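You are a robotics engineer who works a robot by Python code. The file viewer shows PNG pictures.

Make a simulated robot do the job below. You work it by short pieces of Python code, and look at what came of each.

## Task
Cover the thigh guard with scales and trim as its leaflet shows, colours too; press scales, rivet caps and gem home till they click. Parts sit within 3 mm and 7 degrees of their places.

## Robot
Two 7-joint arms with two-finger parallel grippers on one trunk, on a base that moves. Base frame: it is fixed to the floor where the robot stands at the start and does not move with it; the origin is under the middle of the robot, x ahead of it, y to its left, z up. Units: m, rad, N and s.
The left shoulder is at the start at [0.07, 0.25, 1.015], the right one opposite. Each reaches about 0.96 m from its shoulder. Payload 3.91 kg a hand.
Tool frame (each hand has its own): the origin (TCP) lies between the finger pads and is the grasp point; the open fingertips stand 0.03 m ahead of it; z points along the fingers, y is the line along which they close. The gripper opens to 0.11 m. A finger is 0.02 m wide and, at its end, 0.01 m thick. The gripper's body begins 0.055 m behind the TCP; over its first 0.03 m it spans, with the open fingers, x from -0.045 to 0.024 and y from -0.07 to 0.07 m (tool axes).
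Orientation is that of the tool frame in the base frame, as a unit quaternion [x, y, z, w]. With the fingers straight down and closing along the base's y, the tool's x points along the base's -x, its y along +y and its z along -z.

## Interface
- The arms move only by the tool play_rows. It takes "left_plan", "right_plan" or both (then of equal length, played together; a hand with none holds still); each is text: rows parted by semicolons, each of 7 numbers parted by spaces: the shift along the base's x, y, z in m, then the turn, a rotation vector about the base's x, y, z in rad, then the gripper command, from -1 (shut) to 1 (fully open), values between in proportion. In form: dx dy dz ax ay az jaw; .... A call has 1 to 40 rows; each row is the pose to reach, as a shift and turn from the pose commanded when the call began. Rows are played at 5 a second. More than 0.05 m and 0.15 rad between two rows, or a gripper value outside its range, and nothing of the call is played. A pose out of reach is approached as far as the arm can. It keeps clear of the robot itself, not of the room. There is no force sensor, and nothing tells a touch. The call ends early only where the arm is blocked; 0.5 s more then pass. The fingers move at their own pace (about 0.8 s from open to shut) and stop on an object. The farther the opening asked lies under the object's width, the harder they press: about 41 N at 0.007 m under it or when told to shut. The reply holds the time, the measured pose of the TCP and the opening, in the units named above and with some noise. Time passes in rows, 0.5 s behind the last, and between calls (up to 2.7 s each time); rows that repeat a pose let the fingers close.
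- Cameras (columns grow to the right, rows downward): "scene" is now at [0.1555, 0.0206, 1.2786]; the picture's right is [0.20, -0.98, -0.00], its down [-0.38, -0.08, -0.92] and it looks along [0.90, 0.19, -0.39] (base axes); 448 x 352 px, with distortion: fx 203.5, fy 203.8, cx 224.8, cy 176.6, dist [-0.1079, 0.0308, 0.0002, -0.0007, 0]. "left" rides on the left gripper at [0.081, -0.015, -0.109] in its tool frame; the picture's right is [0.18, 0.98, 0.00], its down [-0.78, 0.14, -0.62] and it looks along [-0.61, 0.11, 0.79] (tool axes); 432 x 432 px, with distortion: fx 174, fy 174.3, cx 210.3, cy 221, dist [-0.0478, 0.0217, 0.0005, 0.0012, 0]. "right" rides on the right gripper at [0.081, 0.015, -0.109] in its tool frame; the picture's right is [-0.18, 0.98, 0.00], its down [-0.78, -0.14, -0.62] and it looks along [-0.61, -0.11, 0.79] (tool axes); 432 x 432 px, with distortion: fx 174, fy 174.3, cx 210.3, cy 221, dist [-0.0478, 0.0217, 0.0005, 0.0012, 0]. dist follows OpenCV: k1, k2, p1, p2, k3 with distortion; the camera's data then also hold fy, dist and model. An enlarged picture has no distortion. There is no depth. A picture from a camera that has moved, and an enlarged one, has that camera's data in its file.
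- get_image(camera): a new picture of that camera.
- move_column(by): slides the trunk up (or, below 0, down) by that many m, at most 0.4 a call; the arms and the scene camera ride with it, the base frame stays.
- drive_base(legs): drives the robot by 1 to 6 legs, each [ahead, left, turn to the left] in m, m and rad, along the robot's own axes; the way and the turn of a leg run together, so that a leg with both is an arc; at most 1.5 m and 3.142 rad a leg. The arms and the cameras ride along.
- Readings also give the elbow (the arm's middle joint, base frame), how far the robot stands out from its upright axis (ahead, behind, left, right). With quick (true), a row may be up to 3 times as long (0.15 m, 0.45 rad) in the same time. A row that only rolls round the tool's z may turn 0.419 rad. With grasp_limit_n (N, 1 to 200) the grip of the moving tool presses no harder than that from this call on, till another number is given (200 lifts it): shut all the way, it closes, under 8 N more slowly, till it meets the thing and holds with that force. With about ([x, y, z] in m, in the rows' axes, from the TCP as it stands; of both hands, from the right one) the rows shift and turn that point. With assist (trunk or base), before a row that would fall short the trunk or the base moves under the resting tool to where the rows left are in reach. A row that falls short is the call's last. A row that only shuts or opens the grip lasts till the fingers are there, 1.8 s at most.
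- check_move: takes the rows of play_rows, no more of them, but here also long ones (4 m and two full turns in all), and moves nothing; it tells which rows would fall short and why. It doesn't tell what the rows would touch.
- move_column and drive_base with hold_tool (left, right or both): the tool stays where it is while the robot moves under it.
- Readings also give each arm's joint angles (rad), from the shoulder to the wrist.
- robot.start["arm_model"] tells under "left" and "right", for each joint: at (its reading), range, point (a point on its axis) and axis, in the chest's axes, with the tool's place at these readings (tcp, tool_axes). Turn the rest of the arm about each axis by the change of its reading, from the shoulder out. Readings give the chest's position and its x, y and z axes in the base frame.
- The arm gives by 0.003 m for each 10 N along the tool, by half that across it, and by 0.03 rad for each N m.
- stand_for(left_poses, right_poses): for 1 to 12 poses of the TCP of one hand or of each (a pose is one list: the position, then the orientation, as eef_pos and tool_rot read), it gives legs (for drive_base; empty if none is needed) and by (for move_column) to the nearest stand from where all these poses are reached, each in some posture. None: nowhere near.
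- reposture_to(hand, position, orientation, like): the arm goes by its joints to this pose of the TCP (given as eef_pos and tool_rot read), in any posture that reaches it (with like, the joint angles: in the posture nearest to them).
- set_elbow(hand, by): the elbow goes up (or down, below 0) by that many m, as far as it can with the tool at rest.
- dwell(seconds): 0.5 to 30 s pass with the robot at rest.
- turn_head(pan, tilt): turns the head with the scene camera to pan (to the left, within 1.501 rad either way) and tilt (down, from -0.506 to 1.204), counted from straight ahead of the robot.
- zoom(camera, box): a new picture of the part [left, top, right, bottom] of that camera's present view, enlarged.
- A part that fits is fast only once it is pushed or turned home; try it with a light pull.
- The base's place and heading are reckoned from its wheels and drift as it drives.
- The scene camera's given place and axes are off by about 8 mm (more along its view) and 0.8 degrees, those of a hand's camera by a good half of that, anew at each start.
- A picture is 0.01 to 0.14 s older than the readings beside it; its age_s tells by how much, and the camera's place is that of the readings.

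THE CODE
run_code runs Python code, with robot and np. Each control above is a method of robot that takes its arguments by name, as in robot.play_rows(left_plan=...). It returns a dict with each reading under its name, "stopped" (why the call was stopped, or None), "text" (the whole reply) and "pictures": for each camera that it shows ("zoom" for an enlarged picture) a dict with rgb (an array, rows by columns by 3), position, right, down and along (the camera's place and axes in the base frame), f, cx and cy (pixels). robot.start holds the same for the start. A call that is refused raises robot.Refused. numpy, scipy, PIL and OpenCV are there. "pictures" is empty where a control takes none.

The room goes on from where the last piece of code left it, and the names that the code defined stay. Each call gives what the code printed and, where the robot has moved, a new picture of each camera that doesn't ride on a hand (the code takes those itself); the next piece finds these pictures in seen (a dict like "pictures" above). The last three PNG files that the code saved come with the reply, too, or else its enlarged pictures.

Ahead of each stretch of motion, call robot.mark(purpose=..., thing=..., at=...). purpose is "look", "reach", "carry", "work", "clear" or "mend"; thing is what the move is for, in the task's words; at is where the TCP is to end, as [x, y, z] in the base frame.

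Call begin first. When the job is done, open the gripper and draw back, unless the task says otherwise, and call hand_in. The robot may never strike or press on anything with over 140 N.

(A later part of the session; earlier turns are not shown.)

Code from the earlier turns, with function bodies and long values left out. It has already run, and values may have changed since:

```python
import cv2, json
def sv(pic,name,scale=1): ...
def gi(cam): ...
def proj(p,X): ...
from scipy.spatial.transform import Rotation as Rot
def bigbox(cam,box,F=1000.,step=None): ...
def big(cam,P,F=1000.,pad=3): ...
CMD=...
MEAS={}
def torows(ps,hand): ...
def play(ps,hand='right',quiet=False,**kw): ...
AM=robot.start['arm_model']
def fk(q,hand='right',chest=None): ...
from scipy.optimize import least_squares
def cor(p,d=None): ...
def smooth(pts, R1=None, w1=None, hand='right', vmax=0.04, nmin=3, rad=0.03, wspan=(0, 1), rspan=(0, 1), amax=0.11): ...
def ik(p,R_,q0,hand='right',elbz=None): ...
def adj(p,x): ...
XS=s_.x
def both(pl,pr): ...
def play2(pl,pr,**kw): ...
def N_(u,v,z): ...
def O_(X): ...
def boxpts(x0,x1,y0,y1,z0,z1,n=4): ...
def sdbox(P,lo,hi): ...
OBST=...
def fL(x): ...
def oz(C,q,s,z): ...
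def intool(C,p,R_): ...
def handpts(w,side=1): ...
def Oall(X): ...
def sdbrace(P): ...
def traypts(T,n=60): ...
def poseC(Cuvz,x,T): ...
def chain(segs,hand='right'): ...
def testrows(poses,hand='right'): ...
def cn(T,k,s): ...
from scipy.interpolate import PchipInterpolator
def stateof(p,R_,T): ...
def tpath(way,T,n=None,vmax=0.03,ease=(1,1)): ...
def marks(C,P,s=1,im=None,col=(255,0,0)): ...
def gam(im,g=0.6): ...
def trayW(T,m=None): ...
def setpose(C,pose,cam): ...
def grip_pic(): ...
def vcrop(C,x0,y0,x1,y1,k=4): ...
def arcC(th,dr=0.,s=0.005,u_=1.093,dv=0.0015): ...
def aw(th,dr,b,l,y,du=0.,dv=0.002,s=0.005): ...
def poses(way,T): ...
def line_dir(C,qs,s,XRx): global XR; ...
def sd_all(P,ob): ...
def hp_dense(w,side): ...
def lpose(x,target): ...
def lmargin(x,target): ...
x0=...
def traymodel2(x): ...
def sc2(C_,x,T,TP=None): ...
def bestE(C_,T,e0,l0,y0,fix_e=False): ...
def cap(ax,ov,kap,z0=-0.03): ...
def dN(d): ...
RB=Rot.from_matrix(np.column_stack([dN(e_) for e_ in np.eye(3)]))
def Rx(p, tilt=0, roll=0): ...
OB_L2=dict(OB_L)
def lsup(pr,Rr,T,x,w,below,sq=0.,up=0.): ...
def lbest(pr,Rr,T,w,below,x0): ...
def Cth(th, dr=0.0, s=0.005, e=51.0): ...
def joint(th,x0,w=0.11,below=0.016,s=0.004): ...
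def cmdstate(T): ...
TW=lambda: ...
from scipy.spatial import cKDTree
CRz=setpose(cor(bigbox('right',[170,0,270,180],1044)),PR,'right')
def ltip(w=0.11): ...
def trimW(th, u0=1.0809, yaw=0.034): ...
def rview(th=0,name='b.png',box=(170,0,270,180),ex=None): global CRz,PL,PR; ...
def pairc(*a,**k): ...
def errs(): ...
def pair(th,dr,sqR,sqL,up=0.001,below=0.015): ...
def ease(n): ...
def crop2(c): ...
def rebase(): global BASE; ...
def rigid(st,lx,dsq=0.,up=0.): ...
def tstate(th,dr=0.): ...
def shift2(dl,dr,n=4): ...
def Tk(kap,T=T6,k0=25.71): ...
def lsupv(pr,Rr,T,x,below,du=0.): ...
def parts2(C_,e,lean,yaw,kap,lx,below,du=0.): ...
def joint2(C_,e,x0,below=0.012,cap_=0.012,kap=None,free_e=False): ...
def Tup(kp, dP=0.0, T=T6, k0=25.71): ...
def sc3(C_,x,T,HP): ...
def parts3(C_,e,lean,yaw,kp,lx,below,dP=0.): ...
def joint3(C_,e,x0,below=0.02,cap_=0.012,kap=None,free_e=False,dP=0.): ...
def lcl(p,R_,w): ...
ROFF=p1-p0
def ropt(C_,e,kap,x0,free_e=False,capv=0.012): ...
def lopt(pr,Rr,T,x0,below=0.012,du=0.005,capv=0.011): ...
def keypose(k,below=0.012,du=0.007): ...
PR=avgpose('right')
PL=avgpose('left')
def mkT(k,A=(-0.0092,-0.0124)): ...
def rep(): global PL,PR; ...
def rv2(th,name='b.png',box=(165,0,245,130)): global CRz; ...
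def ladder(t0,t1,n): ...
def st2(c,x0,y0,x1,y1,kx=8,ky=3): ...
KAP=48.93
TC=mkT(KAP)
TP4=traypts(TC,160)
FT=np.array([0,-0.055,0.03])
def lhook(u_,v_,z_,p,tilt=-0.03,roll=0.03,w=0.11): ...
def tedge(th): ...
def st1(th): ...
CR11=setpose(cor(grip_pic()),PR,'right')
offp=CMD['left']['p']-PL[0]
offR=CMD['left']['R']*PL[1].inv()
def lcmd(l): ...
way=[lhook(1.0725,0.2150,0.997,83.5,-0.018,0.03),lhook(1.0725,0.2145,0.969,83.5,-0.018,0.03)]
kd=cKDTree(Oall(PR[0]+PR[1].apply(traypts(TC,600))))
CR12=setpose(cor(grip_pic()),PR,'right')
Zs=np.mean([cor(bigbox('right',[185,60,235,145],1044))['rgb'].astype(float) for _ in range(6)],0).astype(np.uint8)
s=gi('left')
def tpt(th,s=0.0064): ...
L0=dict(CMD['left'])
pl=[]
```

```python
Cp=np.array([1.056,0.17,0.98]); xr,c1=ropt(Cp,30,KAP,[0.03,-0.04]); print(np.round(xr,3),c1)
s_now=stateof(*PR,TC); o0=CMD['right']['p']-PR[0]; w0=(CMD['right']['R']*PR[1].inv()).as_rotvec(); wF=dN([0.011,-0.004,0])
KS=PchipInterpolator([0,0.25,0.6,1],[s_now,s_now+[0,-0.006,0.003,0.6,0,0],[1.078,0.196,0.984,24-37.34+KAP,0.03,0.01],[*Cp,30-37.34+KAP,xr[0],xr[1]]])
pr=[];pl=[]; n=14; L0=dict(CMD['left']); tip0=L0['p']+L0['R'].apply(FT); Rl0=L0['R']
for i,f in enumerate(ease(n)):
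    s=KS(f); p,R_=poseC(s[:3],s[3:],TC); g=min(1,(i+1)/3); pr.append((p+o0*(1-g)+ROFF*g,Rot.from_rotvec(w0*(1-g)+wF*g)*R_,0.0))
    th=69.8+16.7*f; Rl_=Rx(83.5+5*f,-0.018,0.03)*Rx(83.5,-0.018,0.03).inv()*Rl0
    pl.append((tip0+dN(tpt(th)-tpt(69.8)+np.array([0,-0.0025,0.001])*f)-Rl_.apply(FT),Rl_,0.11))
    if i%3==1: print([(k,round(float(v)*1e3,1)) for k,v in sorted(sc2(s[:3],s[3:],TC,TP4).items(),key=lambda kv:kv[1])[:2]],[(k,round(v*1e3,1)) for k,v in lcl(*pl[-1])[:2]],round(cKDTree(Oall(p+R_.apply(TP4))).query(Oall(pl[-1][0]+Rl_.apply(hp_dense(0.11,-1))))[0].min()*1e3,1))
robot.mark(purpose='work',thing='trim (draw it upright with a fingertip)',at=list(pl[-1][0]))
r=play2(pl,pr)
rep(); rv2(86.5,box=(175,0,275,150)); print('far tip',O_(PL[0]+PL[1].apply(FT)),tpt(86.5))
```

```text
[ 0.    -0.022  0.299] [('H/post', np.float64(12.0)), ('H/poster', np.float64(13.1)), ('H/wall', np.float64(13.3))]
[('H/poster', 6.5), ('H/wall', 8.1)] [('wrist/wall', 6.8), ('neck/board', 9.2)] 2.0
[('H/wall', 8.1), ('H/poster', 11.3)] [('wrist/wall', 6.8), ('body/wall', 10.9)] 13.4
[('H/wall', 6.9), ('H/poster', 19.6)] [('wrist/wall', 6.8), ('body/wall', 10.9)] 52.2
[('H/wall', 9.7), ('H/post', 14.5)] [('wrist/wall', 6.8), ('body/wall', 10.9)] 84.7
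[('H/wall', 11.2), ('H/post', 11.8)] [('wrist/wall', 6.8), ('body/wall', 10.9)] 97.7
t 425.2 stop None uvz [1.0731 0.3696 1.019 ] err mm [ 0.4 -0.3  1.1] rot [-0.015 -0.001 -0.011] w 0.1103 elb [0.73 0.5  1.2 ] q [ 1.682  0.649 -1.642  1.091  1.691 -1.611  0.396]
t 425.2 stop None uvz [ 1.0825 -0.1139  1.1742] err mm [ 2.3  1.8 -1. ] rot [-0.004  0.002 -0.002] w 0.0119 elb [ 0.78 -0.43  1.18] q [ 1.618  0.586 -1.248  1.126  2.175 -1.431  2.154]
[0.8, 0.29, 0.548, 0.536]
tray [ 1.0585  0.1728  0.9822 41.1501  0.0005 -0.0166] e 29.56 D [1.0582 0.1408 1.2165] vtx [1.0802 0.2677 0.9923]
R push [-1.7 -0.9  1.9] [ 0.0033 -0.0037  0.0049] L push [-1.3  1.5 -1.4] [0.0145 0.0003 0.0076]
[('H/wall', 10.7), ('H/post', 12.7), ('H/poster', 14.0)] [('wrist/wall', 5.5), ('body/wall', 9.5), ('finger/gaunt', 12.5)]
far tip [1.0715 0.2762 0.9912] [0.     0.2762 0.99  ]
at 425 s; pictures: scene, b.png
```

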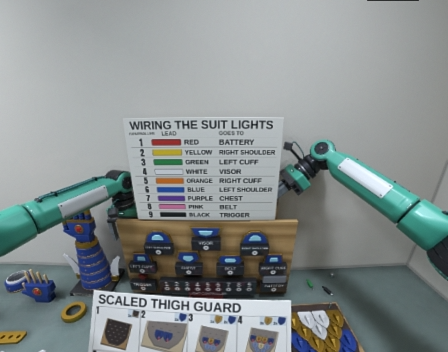

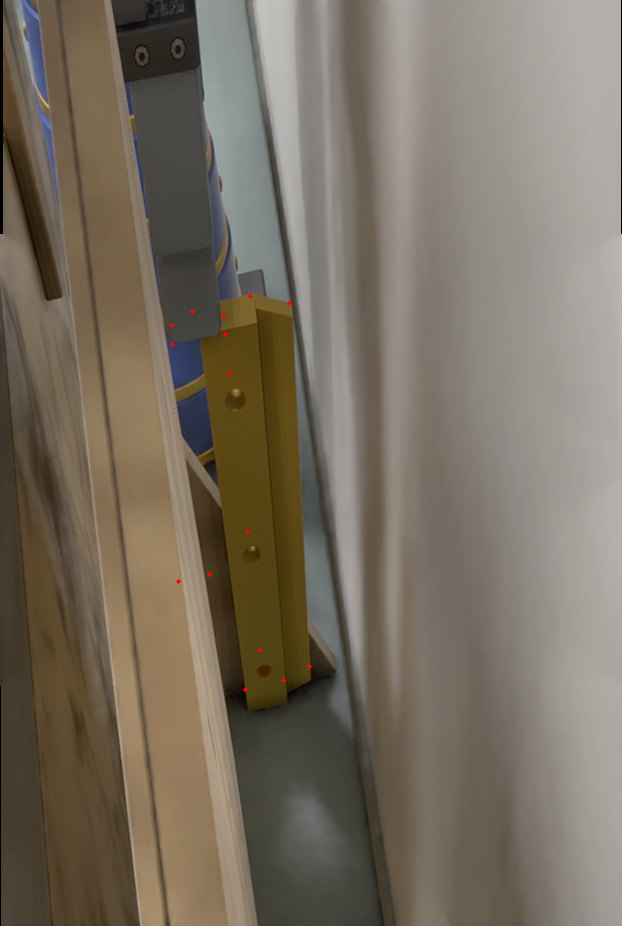

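```python
def lstr(u_,v_,z_,p,tilt,roll,w):
    R_=Rx(p,tilt,roll); return N_(u_,v_,z_)-R_.apply([0,0,0.03]),R_,w
for p,tilt,z_ in((90,0.02,0.967),(87,0.02,0.967),(86,0.02,0.965),(86,0.0,0.965),(85,0.02,0.964)):
    l=lstr(1.080,0.2865,z_,p,tilt,-0.03,0.04); print(p,tilt,z_,[(k,round(v*1e3,1)) for k,v in lcl(*l)[:5]])
print([oz(CRz,q,1,z) for q,z in(((247,710),0.798),((287,705),0.798),((257,322),0.9897),((252,294),0.9905))])
```

```text
90 0.02 0.967 [('bracket/poster', 2.2), ('cam/board', 7.3), ('body/wall', 8.0), ('wrist/poster', 8.2), ('wrist/wall', 9.7)]
87 0.02 0.967 [('cam/board', 7.3), ('body/wall', 8.0), ('wrist/wall', 9.7), ('bracket/poster', 10.0), ('bracket/board', 10.2)]
86 0.02 0.965 [('cam/board', 7.3), ('body/wall', 8.0), ('bracket/board', 8.2), ('wrist/wall', 9.7), ('neck/board', 10.7)]
86 0.0 0.965 [('cam/board', 4.6), ('wrist/wall', 5.2), ('body/wall', 6.3), ('bracket/board', 9.4), ('cam/poster', 11.1)]
85 0.02 0.964 [('bracket/board', 7.1), ('cam/board', 7.3), ('body/wall', 8.0), ('wrist/wall', 9.7), ('neck/board', 10.7)]
[array([1.0698, 0.2809, 0.798 ]), array([1.0921, 0.279 , 0.798 ]), array([1.0937, 0.2708, 0.9897]), array([1.0933, 0.2832, 0.9905])]
at 425 s; pictures: none, as the robot has not moved
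```

```python
c=CMD['left']; offp=dN([-0.001,-0.0005,0.003]); offR=Rot.from_rotvec(dN([0.005,0.002,0.003]))
seg=[(c['p']+dN([0,0.0065*f,0.001*f]),c['R'],0.11) for f in ease(4)]+[(c['p']+dN([0,0.0065,z_]),c['R'],0.11) for z_ in(0.004,0.010,0.015)]
lA=lstr(1.0795,0.289,1.003,86.5,0.02,-0.02,0.045); lB=lstr(1.0805,0.2865,0.965,86.5,0.02,-0.02,0.045)
pl=chain([seg,lambda:smooth([lcmd(lA)[0],lcmd(lB)[0]],lcmd(lB)[1],0.045,hand='left',vmax=0.018,rad=0.012,rspan=(0,0.6),wspan=(0,0.45))],'left')
for p,R_,w in pl[6:]: print(O_(p-offp+R_.apply([0,-w/2,0.03])),O_(p-offp+R_.apply([0,w/2,0.03])),[(k,round(v*1e3,1)) for k,v in lcl(p-offp,offR.inv()*R_,w)[:2]])
robot.mark(purpose='reach',thing='trim',at=list(pl[-1][0]))
r=play(pl,'left')
rep(); rv2(90,box=(175,0,275,150)); print('tips',O_(PL[0]+PL[1].apply([0,0,0.03])))
```

```text
[1.0716 0.2851 1.001 ] [1.0749 0.3951 0.9988] [('finger/gaunt', 4.6), ('wrist/wall', 6.2)]
[1.0725 0.2905 1.0012] [1.0749 0.3824 0.9991] [('wrist/wall', 6.4), ('body/wall', 10.1)]
[1.0743 0.2899 1.0018] [1.0755 0.3637 0.9996] [('wrist/wall', 7.1), ('body/wall', 10.2)]
[1.0765 0.2853 1.0026] [1.0766 0.3411 1.0004] [('wrist/wall', 8.2), ('body/wall', 10.3)]
[1.0788 0.2751 1.0033] [1.0781 0.32   1.001 ] [('body/wall', 9.3), ('wrist/wall', 9.4)]
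[1.0803 0.266  0.9927] [1.0792 0.3109 0.9902] [('body/wall', 8.4), ('wrist/wall', 9.8)]
[1.0806 0.2651 0.9793] [1.0796 0.31   0.9768] [('body/wall', 8.1), ('wrist/wall', 9.4)]
[1.0809 0.2644 0.9699] [1.0798 0.3093 0.9673] [('cam/board', 7.2), ('body/wall', 7.8)]
[1.081  0.2642 0.9663] [1.0799 0.3091 0.9637] [('cam/board', 7.1), ('body/wall', 7.7)]
t 428.7 stop None uvz [1.0809 0.3252 0.9971] err mm [ 0.4  0.9 -0.8] rot [-0.004 -0.003 -0.003] w 0.0453 elb [0.73 0.49 1.19] q [ 1.676  0.613 -1.677  1.138  1.709 -1.511  0.534]
tray [ 1.0589  0.1731  0.9826 41.0463  0.0001 -0.0164] e 29.46 D [1.0586 0.1407 1.2169] vtx [1.0926 0.2237 0.9706]
R push [-2.1 -0.8  2. ] [ 0.0015 -0.0041  0.0051] L push [-2.5 -0.5  2.5] [ 0.0054  0.0056 -0.0005]
[('H/wall', 10.3), ('H/post', 13.1), ('H/poster', 14.4)] [('cam/board', 5.9), ('body/wall', 6.4), ('wrist/wall', 8.4)]
tips [1.0821 0.2865 0.9655]
at 429 s; pictures: scene, b.png
```

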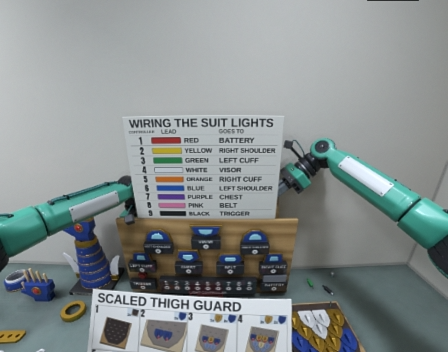

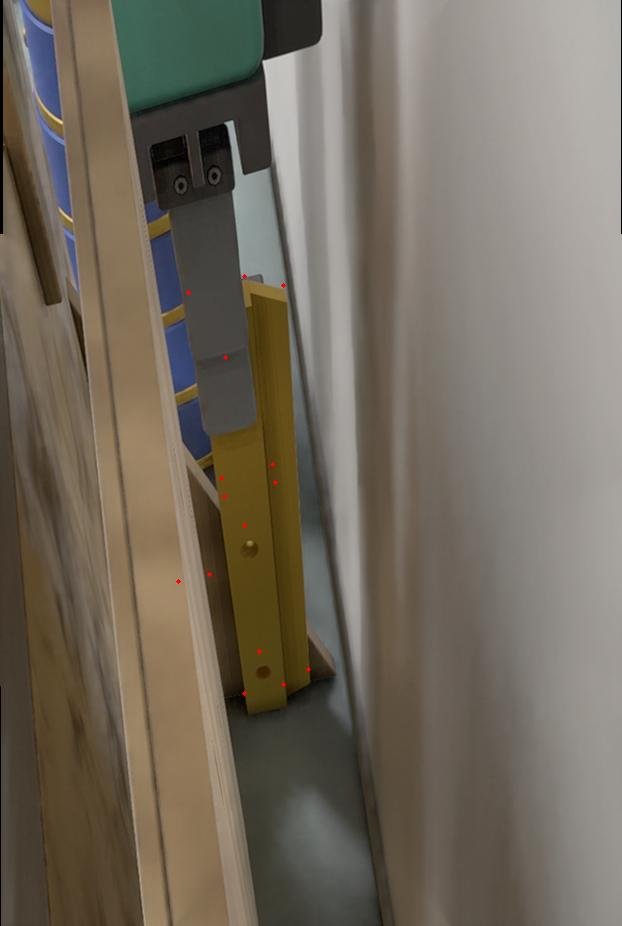

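```python
c=CMD['left']
robot.mark(purpose='reach',thing='trim',at=list(c['p']))
r=play([(c['p'],c['R'],0.0)],'left',grasp_limit_n=30)
rep(); rv2(90,box=(175,0,275,150))
c=CMD['left']
def trimL(p,R_): return Oall(p+R_.apply(boxpts(-0.027,0.012,-0.0063,0.0063,0.005,0.197,9)))
wayL=[c['p']+dN(d) for d in([0,0.001,0.135],[-0.004,0.097,0.175],[-0.13,0.10,0.19],[-0.22,0.11,0.19])]
pl=smooth(wayL,Rx(90,0,-0.9),0.0,hand='left',vmax=0.045,rad=0.03,rspan=(0.6,1),amax=0.145)
for p,R_,w in pl[::2]:
    P=trimL(p,R_); print(O_(p),[(k,round(v*1e3,1)) for k,v in lcl(p,R_,0.0125)[:2]],'trim',sorted([(round(float(sdbox(P,*b).min())*1e3,1),k) for k,b in OB_L2.items()]+[(round(float(sdbrace(P).min())*1e3,1),'brace')])[:2])
print(len(pl),testrows(pl,'left'))
```

```text
t 430.3 stop None uvz [1.0808 0.3255 0.9975] err mm [ 0.3  1.2 -0.4] rot [-0.004 -0.005 -0.003] w 0.0124 elb [0.73 0.49 1.19] q [ 1.674  0.614 -1.676  1.14   1.705 -1.511  0.534]
tray [ 1.0589  0.173   0.9837 41.0539  0.0002 -0.017 ] e 29.46 D [1.0587 0.1406 1.2179] vtx [1.0924 0.224  0.971 ]
R push [-2.3 -0.7  0.9] [ 0.0016 -0.004   0.0046] L push [-2.4 -0.8  2.2] [0.0054 0.0072 0.0002]
[('H/wall', 10.1), ('H/post', 13.2), ('H/poster', 14.6)] [('cam/board', 6.2), ('body/wall', 6.6), ('bracket/board', 8.6)]
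[1.0789 0.2878 1.0004] [('cam/board', 8.3), ('body/wall', 8.5)] trim [(4.6, 'brace'), (5.1, 'table')]
[1.0789 0.288  1.0184] [('body/wall', 8.5), ('wrist/wall', 9.7)] trim [(4.7, 'brace'), (23.2, 'table')]
[1.0789 0.2882 1.0513] [('body/wall', 8.5), ('wrist/wall', 9.7)] trim [(7.0, 'brace'), (23.4, 'wall')]
[1.0789 0.2886 1.0954] [('body/wall', 8.5), ('wrist/wall', 9.7)] trim [(9.1, 'brace'), (23.4, 'wall')]
[1.0781 0.3084 1.1403] [('body/wall', 9.4), ('wrist/wall', 10.6)] trim [(13.0, 'brace'), (24.2, 'wall')]
[1.0758 0.36   1.1626] [('body/wall', 11.7), ('wrist/wall', 12.9)] trim [(26.5, 'wall'), (32.1, 'fin')]
[1.035  0.3858 1.1777] [('finger/gaunt2', 34.9), ('body/wall', 52.5)] trim [(30.2, 'board'), (32.9, 'gaunt')]
[0.9809 0.3871 1.1841] [('finger/gaunt2', 53.5), ('finger/board', 65.3)] trim [(23.0, 'gaunt'), (42.5, 'board')]
[0.9327 0.3898 1.1877] [('finger/gaunt', 87.3), ('body/brace', 89.5)] trim [(37.6, 'gaunt'), (77.4, 'board')]
[0.894  0.3939 1.1879] [('body/brace', 106.3), ('finger/gaunt', 108.2)] trim [(71.7, 'gaunt'), (114.6, 'gaunt2')]
[0.8682 0.3968 1.1879] [('body/brace', 125.0), ('finger/gaunt', 126.3)] trim [(99.1, 'gaunt'), (140.8, 'gaunt2')]
[0.8589 0.3978 1.1879] [('body/brace', 133.2), ('finger/gaunt', 133.7)] trim [(109.5, 'gaunt'), (150.7, 'gaunt2')]
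23 every row is in reach
at 430 s; pictures: scene, b.png
```

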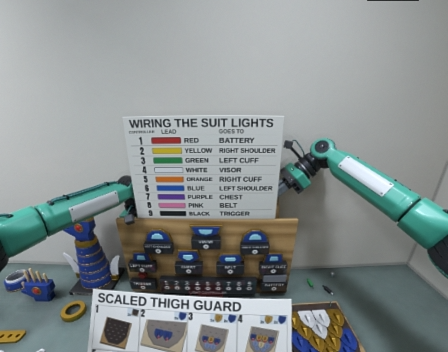

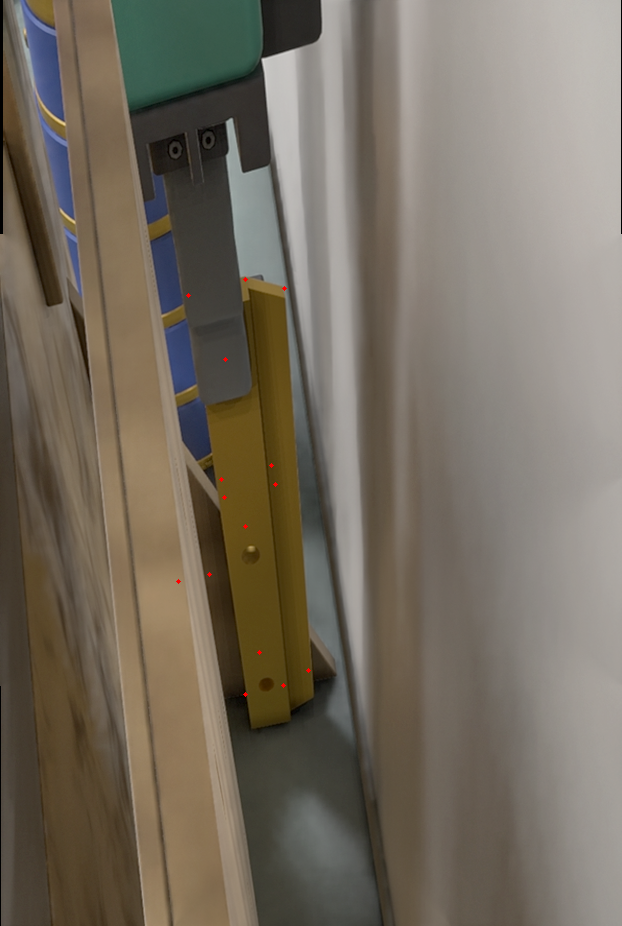

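```python
s=setpose(cor(gi('right')),PR,'right'); sv(marks(s,np.array([N_(1.103,-0.206,0.8),N_(1.0868,-0.4314,0.8)]),2,cv2.resize(gam(s['rgb'],0.7),None,fx=2,fy=2,interpolation=cv2.INTER_CUBIC)),'a.png')
OB_C={k:OBST[k] for k in('wall','board','poster','mods')}; OB_C['wall']=([1.133,-2,0],[2,2,2]); OB_C['green']=([1.025,-0.345,0.79],[1.07,-0.305,0.812])
def hp_fine(w): 
    H=handpts(w,1); H['finger']=np.vstack([boxpts(-.01,.01,s*w/2,s*(w/2+.0095),0.0,0.03,6) for s in(-1,1)]+[boxpts(-.0105,.0105,s*w/2,s*(w/2+.0155),-0.042,0.0,6) for s in(-1,1)]+[boxpts(-.013,.013,s*(w/2-.002),s*(w/2+.018),-0.055,-0.042,3) for s in(-1,1)]); return H
HC=hp_fine(0.026)
def cappose(c,yaw,pitch,roll=0,dx=0.,lift=0.0012,w=0.026):
    # yaw: heading of the fingers' lean (0 = toward +u, 90 = toward +v); pitch: 90 = straight down
    R_=RB*Rot.from_euler('z',yaw,degrees=True)*Rot.from_euler('y',pitch-90,degrees=True)*Rot.from_matrix(np.diag([-1.,1,-1]))*Rot.from_rotvec([0,0,np.pi])*Rot.from_rotvec([roll,0,0])
    tipP=R_.apply(boxpts(-.01,.01,-w/2-.0095,w/2+.0095,0.03,0.03,2)); h=RB.apply([np.cos(np.radians(yaw)),np.sin(np.radians(yaw)),0])
    p=N_(c[0],c[1],0)-R_.apply([0,0,0.027])+h*dx; p[2]=0.798+lift-tipP[:,2].min(); return p,R_
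def ccl(p,R_,H=HC):
    out={}
    for k,L_ in H.items():
        P=Oall(p+R_.apply(L_)); out[k+'/brace']=float(sdbrace(P).min())
        if k!='finger': out[k+'/table']=float(P[:,2].min()-0.798)
        for nm,b in OB_C.items(): out[k+'/'+nm]=float(sdbox(P,*b).min())
    return sorted(out.items(),key=lambda kv:kv[1])
p,R_=cappose((1.103,-0.206),0,60); print(RB.inv().apply(R_.apply([0,0,1])),RB.inv().apply(R_.apply([1,0,0])))
res=[]
for yaw in range(0,100,10):
    for pitch in range(25,91,5):
        for dx in(-0.003,0.):
            p,R_=cappose((1.103,-0.206),yaw,pitch,0,dx); c_=ccl(p,R_); res.append((round(c_[0][1]*1e3,1),yaw,pitch,dx,[(k,round(v*1e3,1)) for k,v in c_[:3]]))
for r_ in sorted(res,reverse=True)[:10]: print(r_)
```

```text
[ 0.5    0.    -0.866] [0.866 0.    0.5  ]
(1.8, 60, 30, -0.003, [('finger/brace', 1.8), ('body/green', 6.6), ('finger/wall', 8.2)])
(1.3, 60, 35, -0.003, [('finger/brace', 1.3), ('body/board', 5.1), ('finger/wall', 7.9)])
(0.8, 60, 40, -0.003, [('finger/brace', 0.8), ('body/board', 0.9), ('body/wall', 6.6)])
(0.4, 60, 45, -0.003, [('finger/brace', 0.4), ('body/board', 0.7), ('body/wall', 3.4)])
(0.0, 70, 25, -0.003, [('body/green', 0.0), ('body/wall', 0.0), ('body/table', 4.5)])
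(0.0, 60, 50, -0.003, [('finger/brace', 0.0), ('body/wall', 0.1), ('body/board', 0.7)])
(0.0, 60, 25, -0.003, [('body/green', 0.0), ('finger/brace', 2.3), ('body/table', 4.5)])
(-0.3, 60, 25, 0.0, [('finger/brace', -0.3), ('body/green', 0.0), ('body/table', 4.5)])
(-0.5, 50, 25, -0.003, [('body/board', -0.5), ('finger/brace', -0.5), ('body/green', 0.0)])
(-0.8, 60, 30, 0.0, [('finger/brace', -0.8), ('finger/wall', 6.7), ('body/board', 7.3)])
at 430 s; pictures: a.png
```

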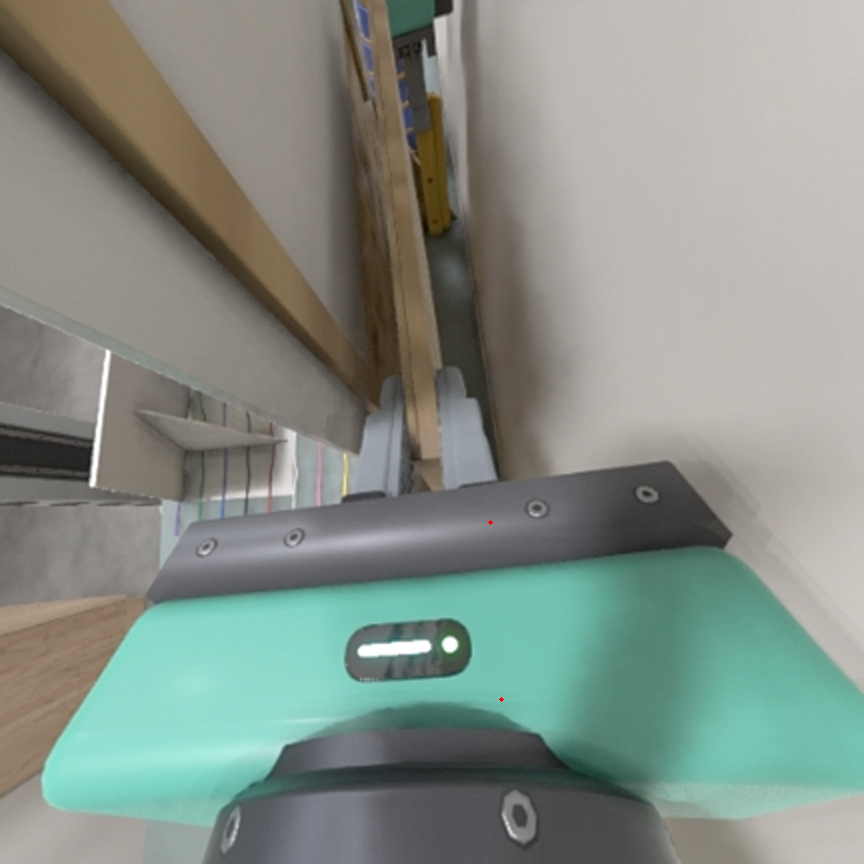

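```python
RHO=Rx(0,0,np.pi); print(RB.inv().apply(RHO.apply(np.eye(3))))
q0=MEAS['left']['q']
for sg in(1,-1):
    q=q0.copy(); out=[]
    for f in np.linspace(0,1,9):
        p=N_(0.95-0.13*f,0.39-0.27*f,1.19); q,er=ik(p,Rx(87*(1-f),0,sg*np.pi*f),q,'left'); out.append((np.round(q,2),round(er,3)))
    print(sg,out[4],out[-1])
# tray set-down
HOME={'A':np.array([0.7258,-0.4256]),'D':np.array([1.0325,-0.4265]),'C':np.array([1.0327,-0.6622]),'B':np.array([0.7242,-0.6614])}
dg=np.r_[HOME['C']-HOME['A'],0]; dg/=np.linalg.norm(dg); axg=np.cross([0,0,1.],dg)
k_=np.radians(KAP); Rflat=RB*Rot.from_matrix(np.column_stack([[np.sin(k_),np.cos(k_),0],[0,0,1],[np.cos(k_),-np.sin(k_),0]]))
def tset(gam_,lift=0.,dA=(0,0)):
    R_=Rot.from_rotvec(dN(axg)*np.radians(gam_))*Rflat; return N_(HOME['C'][0]+dA[0],HOME['C'][1]+dA[1],0.798+lift)-R_.apply(cn(TC,'C',-1)),R_
for g in(60,40,22,15): p,R_=tset(g); print(g,O_(p),{k:O_(p+R_.apply(TC[k])) for k in 'BD'},O_(p+R_.apply([0,0,-0.193])))
for back in(0,0.1,0.2):
    q=MEAS['right']['q'].copy(); out=[]
    for g in(85,70,55,40,28,18):
        p,R_=tset(g); q,er=ik(p+dN([back,0,0]),R_,q,'right'); e_=fk(q,'right')[2][3]-dN([back,0,0]); out.append((g,np.round(q,2),round(er,3),np.round(O_(e_),2)))
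    print(back); [print('  ',o) for o in out[1::2]]
```

```text
[[ 1. -0. -0.]
 [ 0.  0.  1.]
 [-0. -1.  0.]]
1 (array([ 1.62,  1.07, -1.21,  1.73,  2.27, -1.42, -0.81]), np.float64(0.0)) (array([ 0.94,  0.94, -0.68,  2.09,  2.42, -0.77, -2.43]), np.float64(0.0))
-1 (array([ 1.93,  1.09, -1.61,  1.73,  2.42, -1.3 ,  2.22]), np.float64(0.0)) (array([ 1.07,  1.05, -0.97,  2.1 ,  2.86, -0.6 ,  3.  ]), np.float64(0.435))
60 [ 0.8898 -0.5462  1.1259] {'B': array([ 0.8236, -0.7399,  1.0133]), 'D': array([ 1.0933, -0.4724,  0.9255])} [ 0.8379 -0.4584  1.2898]
40 [ 0.8098 -0.4845  1.0432] {'B': array([ 0.7709, -0.6993,  0.9599]), 'D': array([ 1.062 , -0.4483,  0.8946])} [ 0.718  -0.366   1.1648]
22 [ 0.7608 -0.4467  0.9431] {'B': array([ 0.7384, -0.6743,  0.8949]), 'D': array([ 1.0425, -0.4332,  0.8567])} [ 0.6449 -0.3097  1.014 ]
15 [ 0.7489 -0.4375  0.8997] {'B': array([ 0.7304, -0.6681,  0.8667]), 'D': array([ 1.0376, -0.4295,  0.8402])} [ 0.6272 -0.296   0.9487]
0
   (70, array([ 2.03,  1.17, -1.76,  1.49,  1.32, -1.78,  2.5 ]), np.float64(0.0), array([ 0.56, -0.61,  1.23]))
   (40, array([ 0.72,  1.38, -0.64,  2.35,  0.63, -1.86,  3.  ]), np.float64(0.0), array([ 0.48, -0.64,  1.1 ]))
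   (18, array([-0.12,  1.01, -0.38,  2.46, -0.45, -1.81,  3.  ]), np.float64(0.0), array([ 0.4 , -0.59,  0.94]))
0.1
   (70, array([ 1.84,  0.42, -1.92,  0.03,  1.54, -1.89,  1.84]), np.float64(0.425), array([ 0.67, -0.4 ,  1.25]))
   (40, array([ 1.33,  1.24, -1.27,  2.06,  0.64, -1.75,  3.  ]), np.float64(0.0), array([ 0.45, -0.62,  1.13]))
   (18, array([ 0.28,  0.98, -0.62,  2.22, -0.32, -1.77,  3.  ]), np.float64(0.0), array([ 0.39, -0.58,  0.94]))
0.2
   (70, array([ 1.81,  0.37, -1.52,  0.03,  1.14, -1.53,  1.9 ]), np.float64(0.0), array([ 0.58, -0.38,  1.25]))
   (40, array([ 1.62,  0.22, -2.46,  0.03,  1.8 , -1.99,  2.34]), np.float64(1.178), array([ 0.6 , -0.32,  1.16]))
   (18, array([ 1.25,  0.06, -2.57,  0.03,  1.24, -2.01,  3.  ]), np.float64(1.527), array([ 0.58, -0.26,  1.01]))
at 430 s; pictures: none, as the robot has not moved
```

```python
rg=np.array(AM['right']['range']); print(rg.T)
def ikm(p,R_,q0,hand='right',wl=0.02):
    rg=np.array(AM[hand]['range']); mid=rg.mean(1); half=(rg[:,1]-rg[:,0])/2
    def f_(q):
        t_,A_,pts=fk(q,hand); return np.r_[(t_-p)*10,Rot.from_matrix(A_@R_.as_matrix().T).as_rotvec(),wl*((q-mid)/half)**5,(q-q0)*0.003]
    s_=least_squares(f_,np.clip(q0,rg[:,0]+1e-3,rg[:,1]-1e-3),bounds=(rg[:,0],rg[:,1])); return s_.x,np.linalg.norm(s_.fun[:6])
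for bo in((0,0),(-0.08,0),(-0.15,0),(0,0.1),(-0.08,0.1),(0,0.2),(-0.08,0.2),(-0.15,-0.1)):
    q=MEAS['right']['q'].copy(); sh=dN([-bo[0],-bo[1],0]); out=[]
    for g in(60,50,40,30,22,15):
        p,R_=tset(g); q,er=ikm(p+sh,R_,q); out.append((g,np.round(q,2),round(er,3),np.round(O_(fk(q,'right')[2][3]-sh),2)))
    print(bo); [print('  ',*o) for o in (out[0],out[2],out[-1])]
```

```text
[[-1.1519 -0.4014 -2.5656  0.0349 -2.8623 -2.0071 -3.002 ]
 [ 2.9671  2.5656  2.5656  2.5133  2.8623  2.0071  3.002 ]]
(0, 0)
   60 [ 2.04  1.31 -1.78  1.84  1.19 -1.75  2.72] 0.0 [ 0.52 -0.63  1.21]
   40 [ 0.46  1.26 -0.31  2.35  0.54 -1.94  2.87] 0.001 [ 0.48 -0.63  1.05]
   15 [-0.3   0.05  0.15  2.42 -0.77 -1.11  2.27] 0.0 [ 0.3  -0.28  0.77]
(-0.08, 0)
   60 [ 1.95  1.13 -1.75  1.59  1.18 -1.67  2.66] 0.0 [ 0.5  -0.6   1.22]
   40 [ 0.74  1.11 -0.54  2.12  0.44 -1.92  2.76] 0.001 [ 0.47 -0.6   1.03]
   15 [-0.08  0.07  0.11  2.24 -0.79 -1.14  2.24] 0.0 [ 0.31 -0.28  0.76]
(-0.15, 0)
   60 [ 1.88  0.97 -1.71  1.32  1.16 -1.61  2.58] 0.0 [ 0.49 -0.57  1.23]
   40 [ 0.8   0.91 -0.52  1.91  0.28 -1.89  2.59] 0.001 [ 0.45 -0.56  0.99]
   15 [ 0.09  0.07  0.09  2.06 -0.81 -1.14  2.25] 0.0 [ 0.31 -0.28  0.76]
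(0, 0.1)
   60 [ 1.93  1.4  -1.64  1.67  1.12 -1.67  2.46] 0.0 [ 0.49 -0.54  1.19]
   40 [ 1.77  1.65 -1.74  2.21  0.69 -1.52  2.9 ] 0.001 [ 0.4  -0.55  1.15]
   15 [ 2.14  2.   -2.57  2.38 -0.04 -1.15  3.  ] 0.363 [ 0.28 -0.52  1.06]
(-0.08, 0.1)
   60 [ 1.89  1.2  -1.66  1.41  1.13 -1.59  2.43] 0.0 [ 0.48 -0.52  1.21]
   40 [ 0.41  1.12 -0.11  2.    0.41 -1.74  2.52] 0.0 [ 0.42 -0.51  1.  ]
   15 [-0.05  0.11  0.39  2.17 -0.52 -1.    2.07] 0.0 [ 0.32 -0.2   0.76]
(0, 0.2)
   60 [ 1.83  1.42 -1.53  1.42  1.09 -1.57  2.22] 0.0 [ 0.48 -0.44  1.18]
   40 [ 1.86  1.75 -1.8   2.01  0.71 -1.32  2.68] 0.0 [ 0.36 -0.45  1.14]
   15 [ 2.25  2.13 -2.57  2.19 -0.16 -1.03  3.  ] 0.144 [ 0.26 -0.4   1.02]
(-0.08, 0.2)
   60 [ 1.83  1.21 -1.58  1.15  1.1  -1.49  2.18] 0.0 [ 0.48 -0.42  1.2 ]
   40 [ 0.27  1.1   0.15  1.82  0.42 -1.56  2.29] 0.0 [ 0.39 -0.41  0.99]
   15 [ 0.03  0.17  0.61  2.02 -0.26 -0.88  1.87] 0.0 [ 0.35 -0.13  0.77]
(-0.15, -0.1)
   60 [ 1.91  0.86 -1.76  1.43  1.22 -1.67  2.79] 0.0 [ 0.52 -0.64  1.25]
   40 [ 1.11  0.87 -0.96  1.96  0.42 -2.01  2.9 ] 0.001 [ 0.5  -0.65  1.05]
   15 [ 0.1   0.02 -0.16  2.06 -1.01 -1.3   2.37] 0.0 [ 0.31 -0.36  0.76]
at 430 s; pictures: none, as the robot has not moved
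```

```python
c=CMD['left']
wayL=[c['p']+dN(d) for d in([-0.001,0.001,0.135],[-0.004,0.097,0.175],[-0.10,0.10,0.185],[-0.17,0.09,0.19])]
pl=smooth(wayL,Rx(84,0,0.35),0.0,hand='left',vmax=0.045,rad=0.03,rspan=(0.7,1),amax=0.145)
print(len(pl),min(lcl(p,R_,0.0125)[0][::-1] for p,R_,w in pl[1:]),min((min(float(sdbox(trimL(p,R_),*b).min()) for k,b in OB_L2.items() if k!='table')) for p,R_,w in pl))
pr=tpath([[1.066,0.07,0.955,39-37.34+KAP,0.0,-0.01],[1.068,-0.06,0.935,50-37.34+KAP,0.0,0.0]],TC,n=16)
for p,R_,w in pr[1::3]:
    s=stateof(p,R_,TC); print(np.round(s,3),[(k,round(float(v)*1e3,1)) for k,v in sorted(sc2(s[:3],s[3:],TC,TP4).items(),key=lambda kv:kv[1])[:3]])
pl,pr=both(pl,pr); t_=robot.check_move(left_plan=torows(pl,'left'),right_plan=torows(pr,'right'))['text']; print(t_)
```

```text
14 (0.008701869735111778, 'body/wall') 0.02342707334967753
[ 1.057  0.163  0.982 41.911  0.004 -0.02 ] [('H/wall', 11.3), ('H/poster', 13.2), ('H/post', 14.1)]
[ 1.063  0.12   0.968 46.009  0.001 -0.015] [('H/wall', 7.8), ('T/brace', 11.3), ('T/poster', 22.9)]
[ 1.066  0.058  0.953 51.635 -0.    -0.009] [('H/wall', 6.2), ('T/brace', 17.6), ('T/poster', 26.8)]
[ 1.068 -0.005  0.941 57.059  0.    -0.004] [('H/wall', 6.9), ('T/brace', 18.5), ('T/poster', 28.0)]
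[ 1.068 -0.05   0.936 60.763  0.    -0.001] [('H/wall', 7.5), ('T/brace', 16.8), ('T/poster', 28.4)]
every row is in reach
at 430 s; pictures: scene
```

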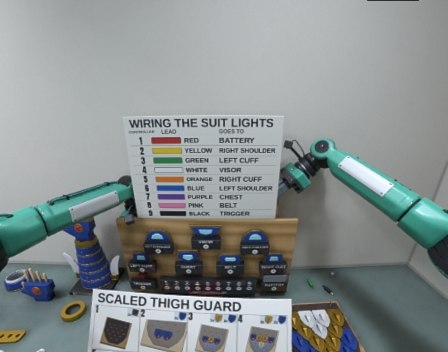

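```python
pl=smooth(wayL,Rx(84,0,0.35),0.0,hand='left',vmax=0.033,rad=0.03,rspan=(0.7,1),amax=0.145)
pr=tpath([[1.065,0.07,0.958,39-37.34+KAP,0.0,-0.008],[1.067,-0.06,0.94,50-37.34+KAP,0.0,0.0]],TC,n=len(pl))
robot.mark(purpose='carry',thing='trim',at=list(pl[-1][0]))
r=play2(pl,pr)
rep()
s=setpose(cor(gi('right')),PR,'right'); sv(marks(s,np.array([N_(1.103,-0.206,0.8),N_(1.0868,-0.4314,0.8)]),2,cv2.resize(gam(s['rgb'],0.7),None,fx=2,fy=2,interpolation=cv2.INTER_CUBIC)),'a.png')
CC=setpose(cor(big('right',np.array([N_(u_,v_,0.8) for u_ in(1.06,1.135) for v_ in(-0.26,-0.15)]),F=1044)),PR,'right'); sv(cv2.resize(gam(CC['rgb'],0.7),None,fx=3,fy=3,interpolation=cv2.INTER_CUBIC),'b.png')
s=gi('left'); sv(cv2.resize(gam(s['rgb']),None,fx=2,fy=2,interpolation=cv2.INTER_CUBIC),'c.png')
```

```text
t 434.6 stop None uvz [0.9077 0.4079 1.187 ] err mm [ 0.6  0.5 -0.9] rot [ 0.    -0.001 -0.004] w 0.0123 elb [0.6  0.6  1.25] q [ 1.958  1.018 -1.532  1.592  1.878 -1.864  0.284]
t 434.6 stop None uvz [ 1.0921 -0.2593  1.2322] err mm [1.3 0.9 0. ] rot [ 0.014 -0.012 -0.004] w 0.0118 elb [ 0.76 -0.44  1.26] q [ 1.855  0.62  -1.401  0.885  2.037 -1.773  2.009]
[0.79, 0.29, 0.653, 0.538]
tray [ 1.0749 -0.0547  0.9436 60.7415  0.0118  0.0073] e 49.15 D [ 1.0718 -0.0063  1.175 ] vtx [0.8964 0.3127 1.1642]
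R push [-2.8 -1.   0. ] [-0.0148  0.0119  0.0072] L push [-0.8 -0.   1.5] [0.0025 0.0027 0.0025]
[('H/wall', 6.6), ('T/brace', 24.8), ('T/poster', 31.5)] [('finger/gaunt', 77.6), ('finger/gaunt2', 88.6), ('body/brace', 97.6)]
at 435 s; pictures: scene, a.png, b.png, c.png
```

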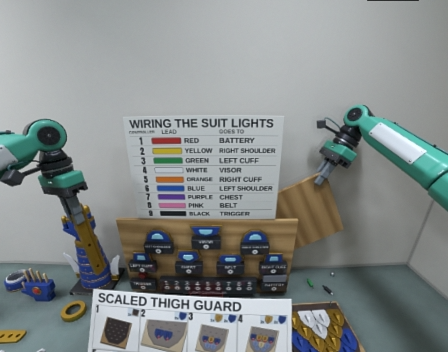

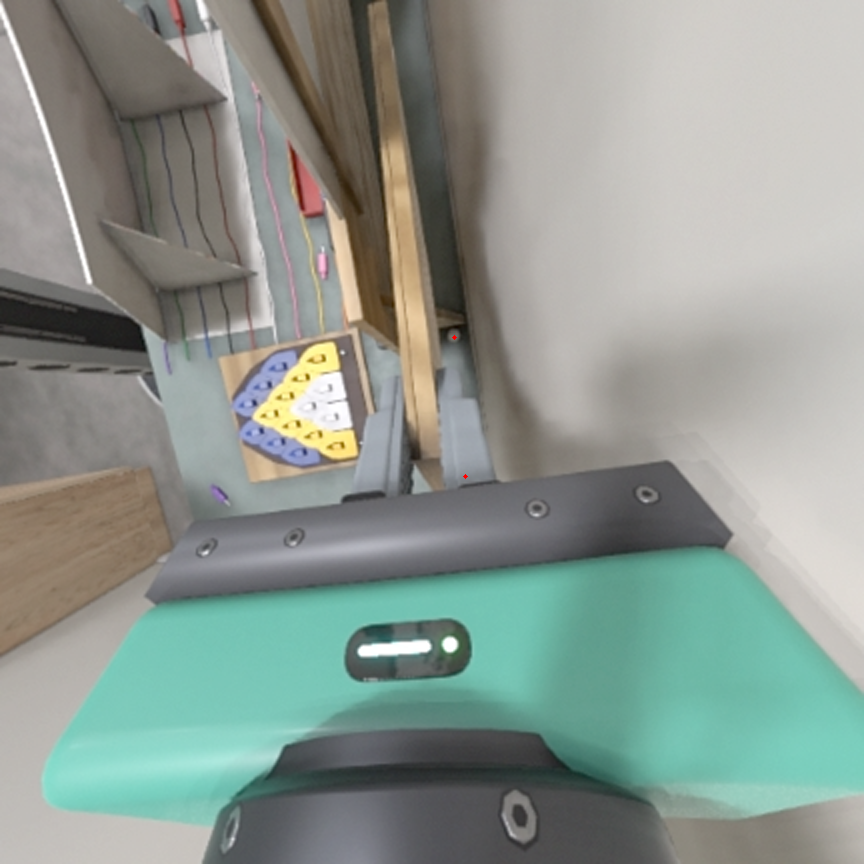

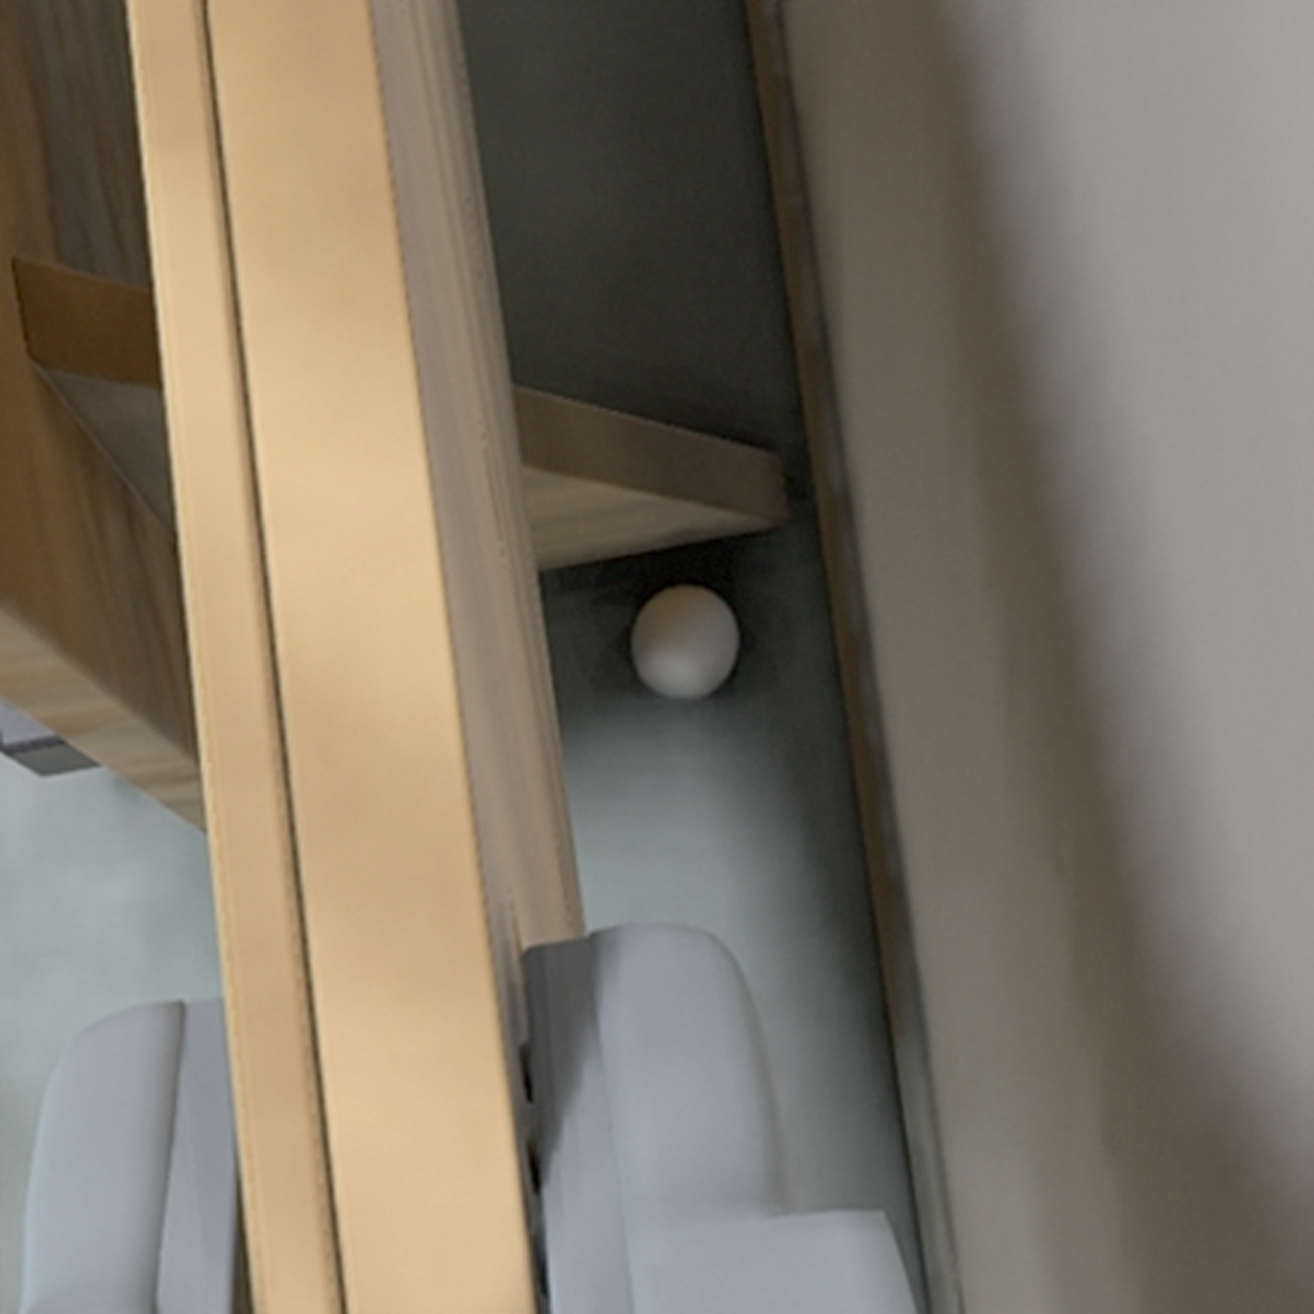

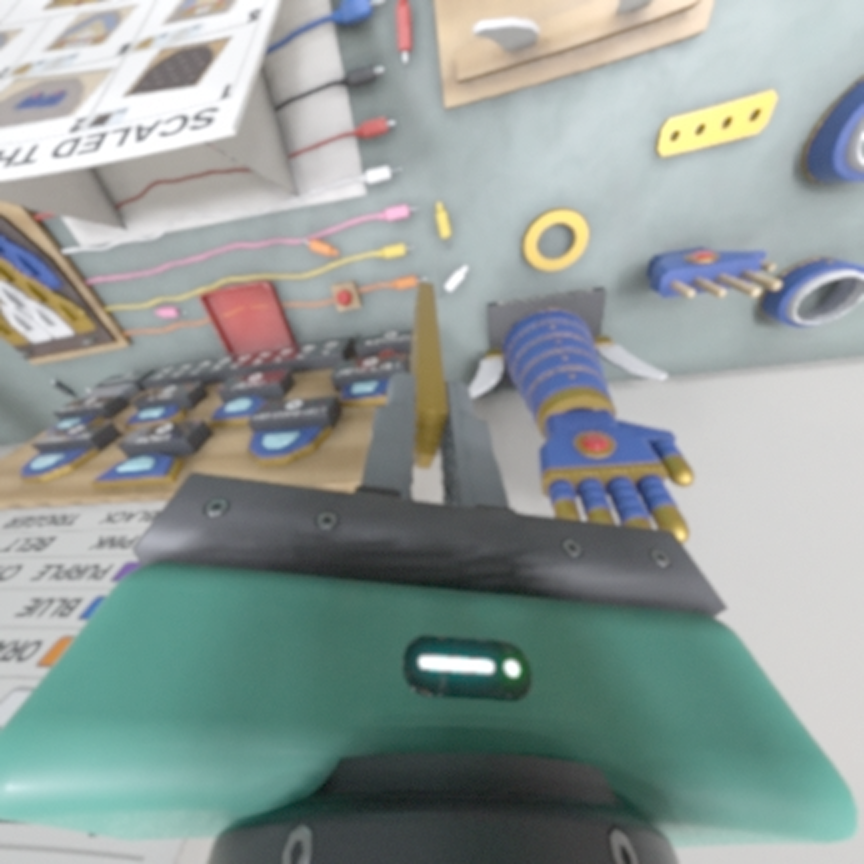

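```python
CR13=setpose(cor(grip_pic()),PR,'right'); CRt=setpose(cor(bigbox('right',[160,0,240,60],800)),PR,'right')
sv(np.hstack([gam(vcrop(CR13,310,680,430,800,5),0.7),cv2.resize(gam(CRt['rgb'],0.7),None,fx=600/CRt['rgb'].shape[0],fy=600/CRt['rgb'].shape[0])]),'a.png'); print(CRt['rgb'].shape)
S=big('scene',np.array([N_(1.07,v_,z_) for v_ in(-0.42,-0.1) for z_ in(0.82,1.3)]),F=1200); 
sv(marks(S,np.vstack([trayW(mkT(k),dict(p=PR[0],R=PR[1])) for k in(30,35,40)]),1,gam(S['rgb'])),'b.png')
print(oz(CC,(686,642),3,0.802),oz(CC,(790,522),3,0.798),oz(CC,(543,571),3,0.798))
```

```text
(443, 443, 3)
[ 1.1027 -0.2049  0.802 ] [ 1.1236 -0.1877  0.798 ] [ 1.0802 -0.1882  0.798 ]
at 435 s; pictures: a.png, b.png
```

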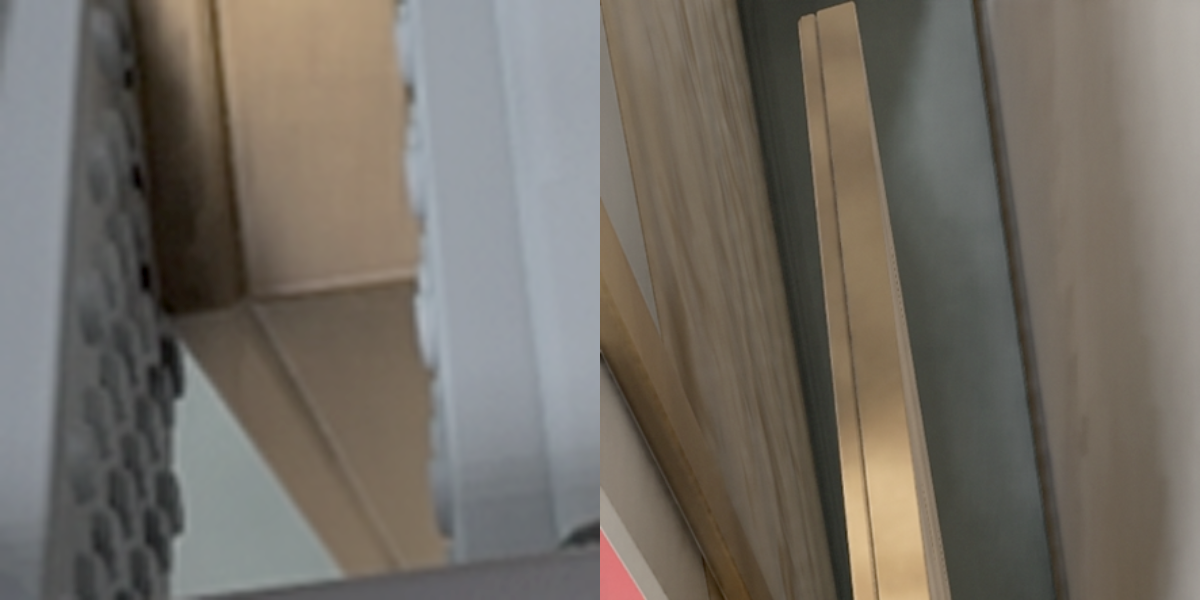

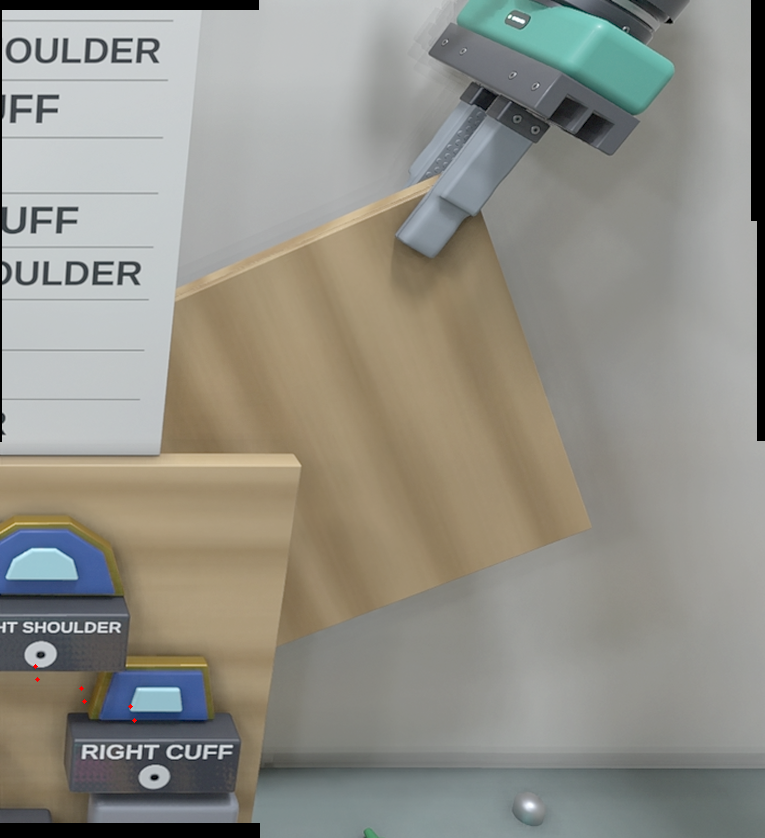

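```python
H1=intool(CR13,*PR); H2=intool(CRt,*PR)
def res(x):
    T=traymodel2(x); return np.r_[proj(H1,cn(T,'A',-1))[0]-(343,743.5),proj(H1,cn(T,'A',1))[0]-(394.5,735.6),proj(H2,cn(T,'D',-1))[0]-(147,12),proj(H2,cn(T,'D',1))[0]-(188.3,1.5),(x-x0)/[.001,.0007,.2,.002,.02,.02]]
x0=np.array([-0.003,-0.0135,np.radians(34),0,-0.003,-0.001]); s_=least_squares(res,x0,x_scale=1e-3); print(np.round(s_.x,4),np.degrees(s_.x[2]),np.round(s_.fun,1))
XT8=s_.x; TC=traymodel2(XT8); KAP=np.degrees(XT8[2]); TP4=traypts(TC,160); T4=TC
rep(); print({k:O_(PR[0]+PR[1].apply(TC[k])) for k in 'ABCD'})
sv(marks(adj(S,XS),trayW(TC,dict(p=PR[0],R=PR[1])),1,gam(S['rgb'])),'b.png')
```

```text
[-0.0035 -0.0135  0.5975 -0.0002  0.0007  0.0055] 34.23699147575748 [-0.8 -0.4  0.8  0.3  0.8  0.3 -0.8 -0.3 -0.5 -0.   0.  -0.1  0.2  0.3]
tray [ 1.0732 -0.1334  0.8923 60.7415  0.0118  0.0073] e 63.84 D [ 1.0727 -0.0279  1.1039] vtx [0.8964 0.3127 1.1642]
R push [-2.8 -1.   0. ] [-0.0148  0.0119  0.0072] L push [-0.8 -0.   1.5] [0.0025 0.0027 0.0025]
[('T/brace', 0.2), ('H/wall', 6.6), ('T/poster', 32.0)] [('finger/gaunt', 77.6), ('finger/gaunt2', 88.6), ('body/brace', 97.6)]
{'A': array([ 1.0682, -0.3053,  1.2422]), 'B': array([ 1.0688, -0.4108,  1.0306]), 'C': array([ 1.0732, -0.1334,  0.8923]), 'D': array([ 1.0727, -0.0279,  1.1039])}
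at 435 s; pictures: b.png
```

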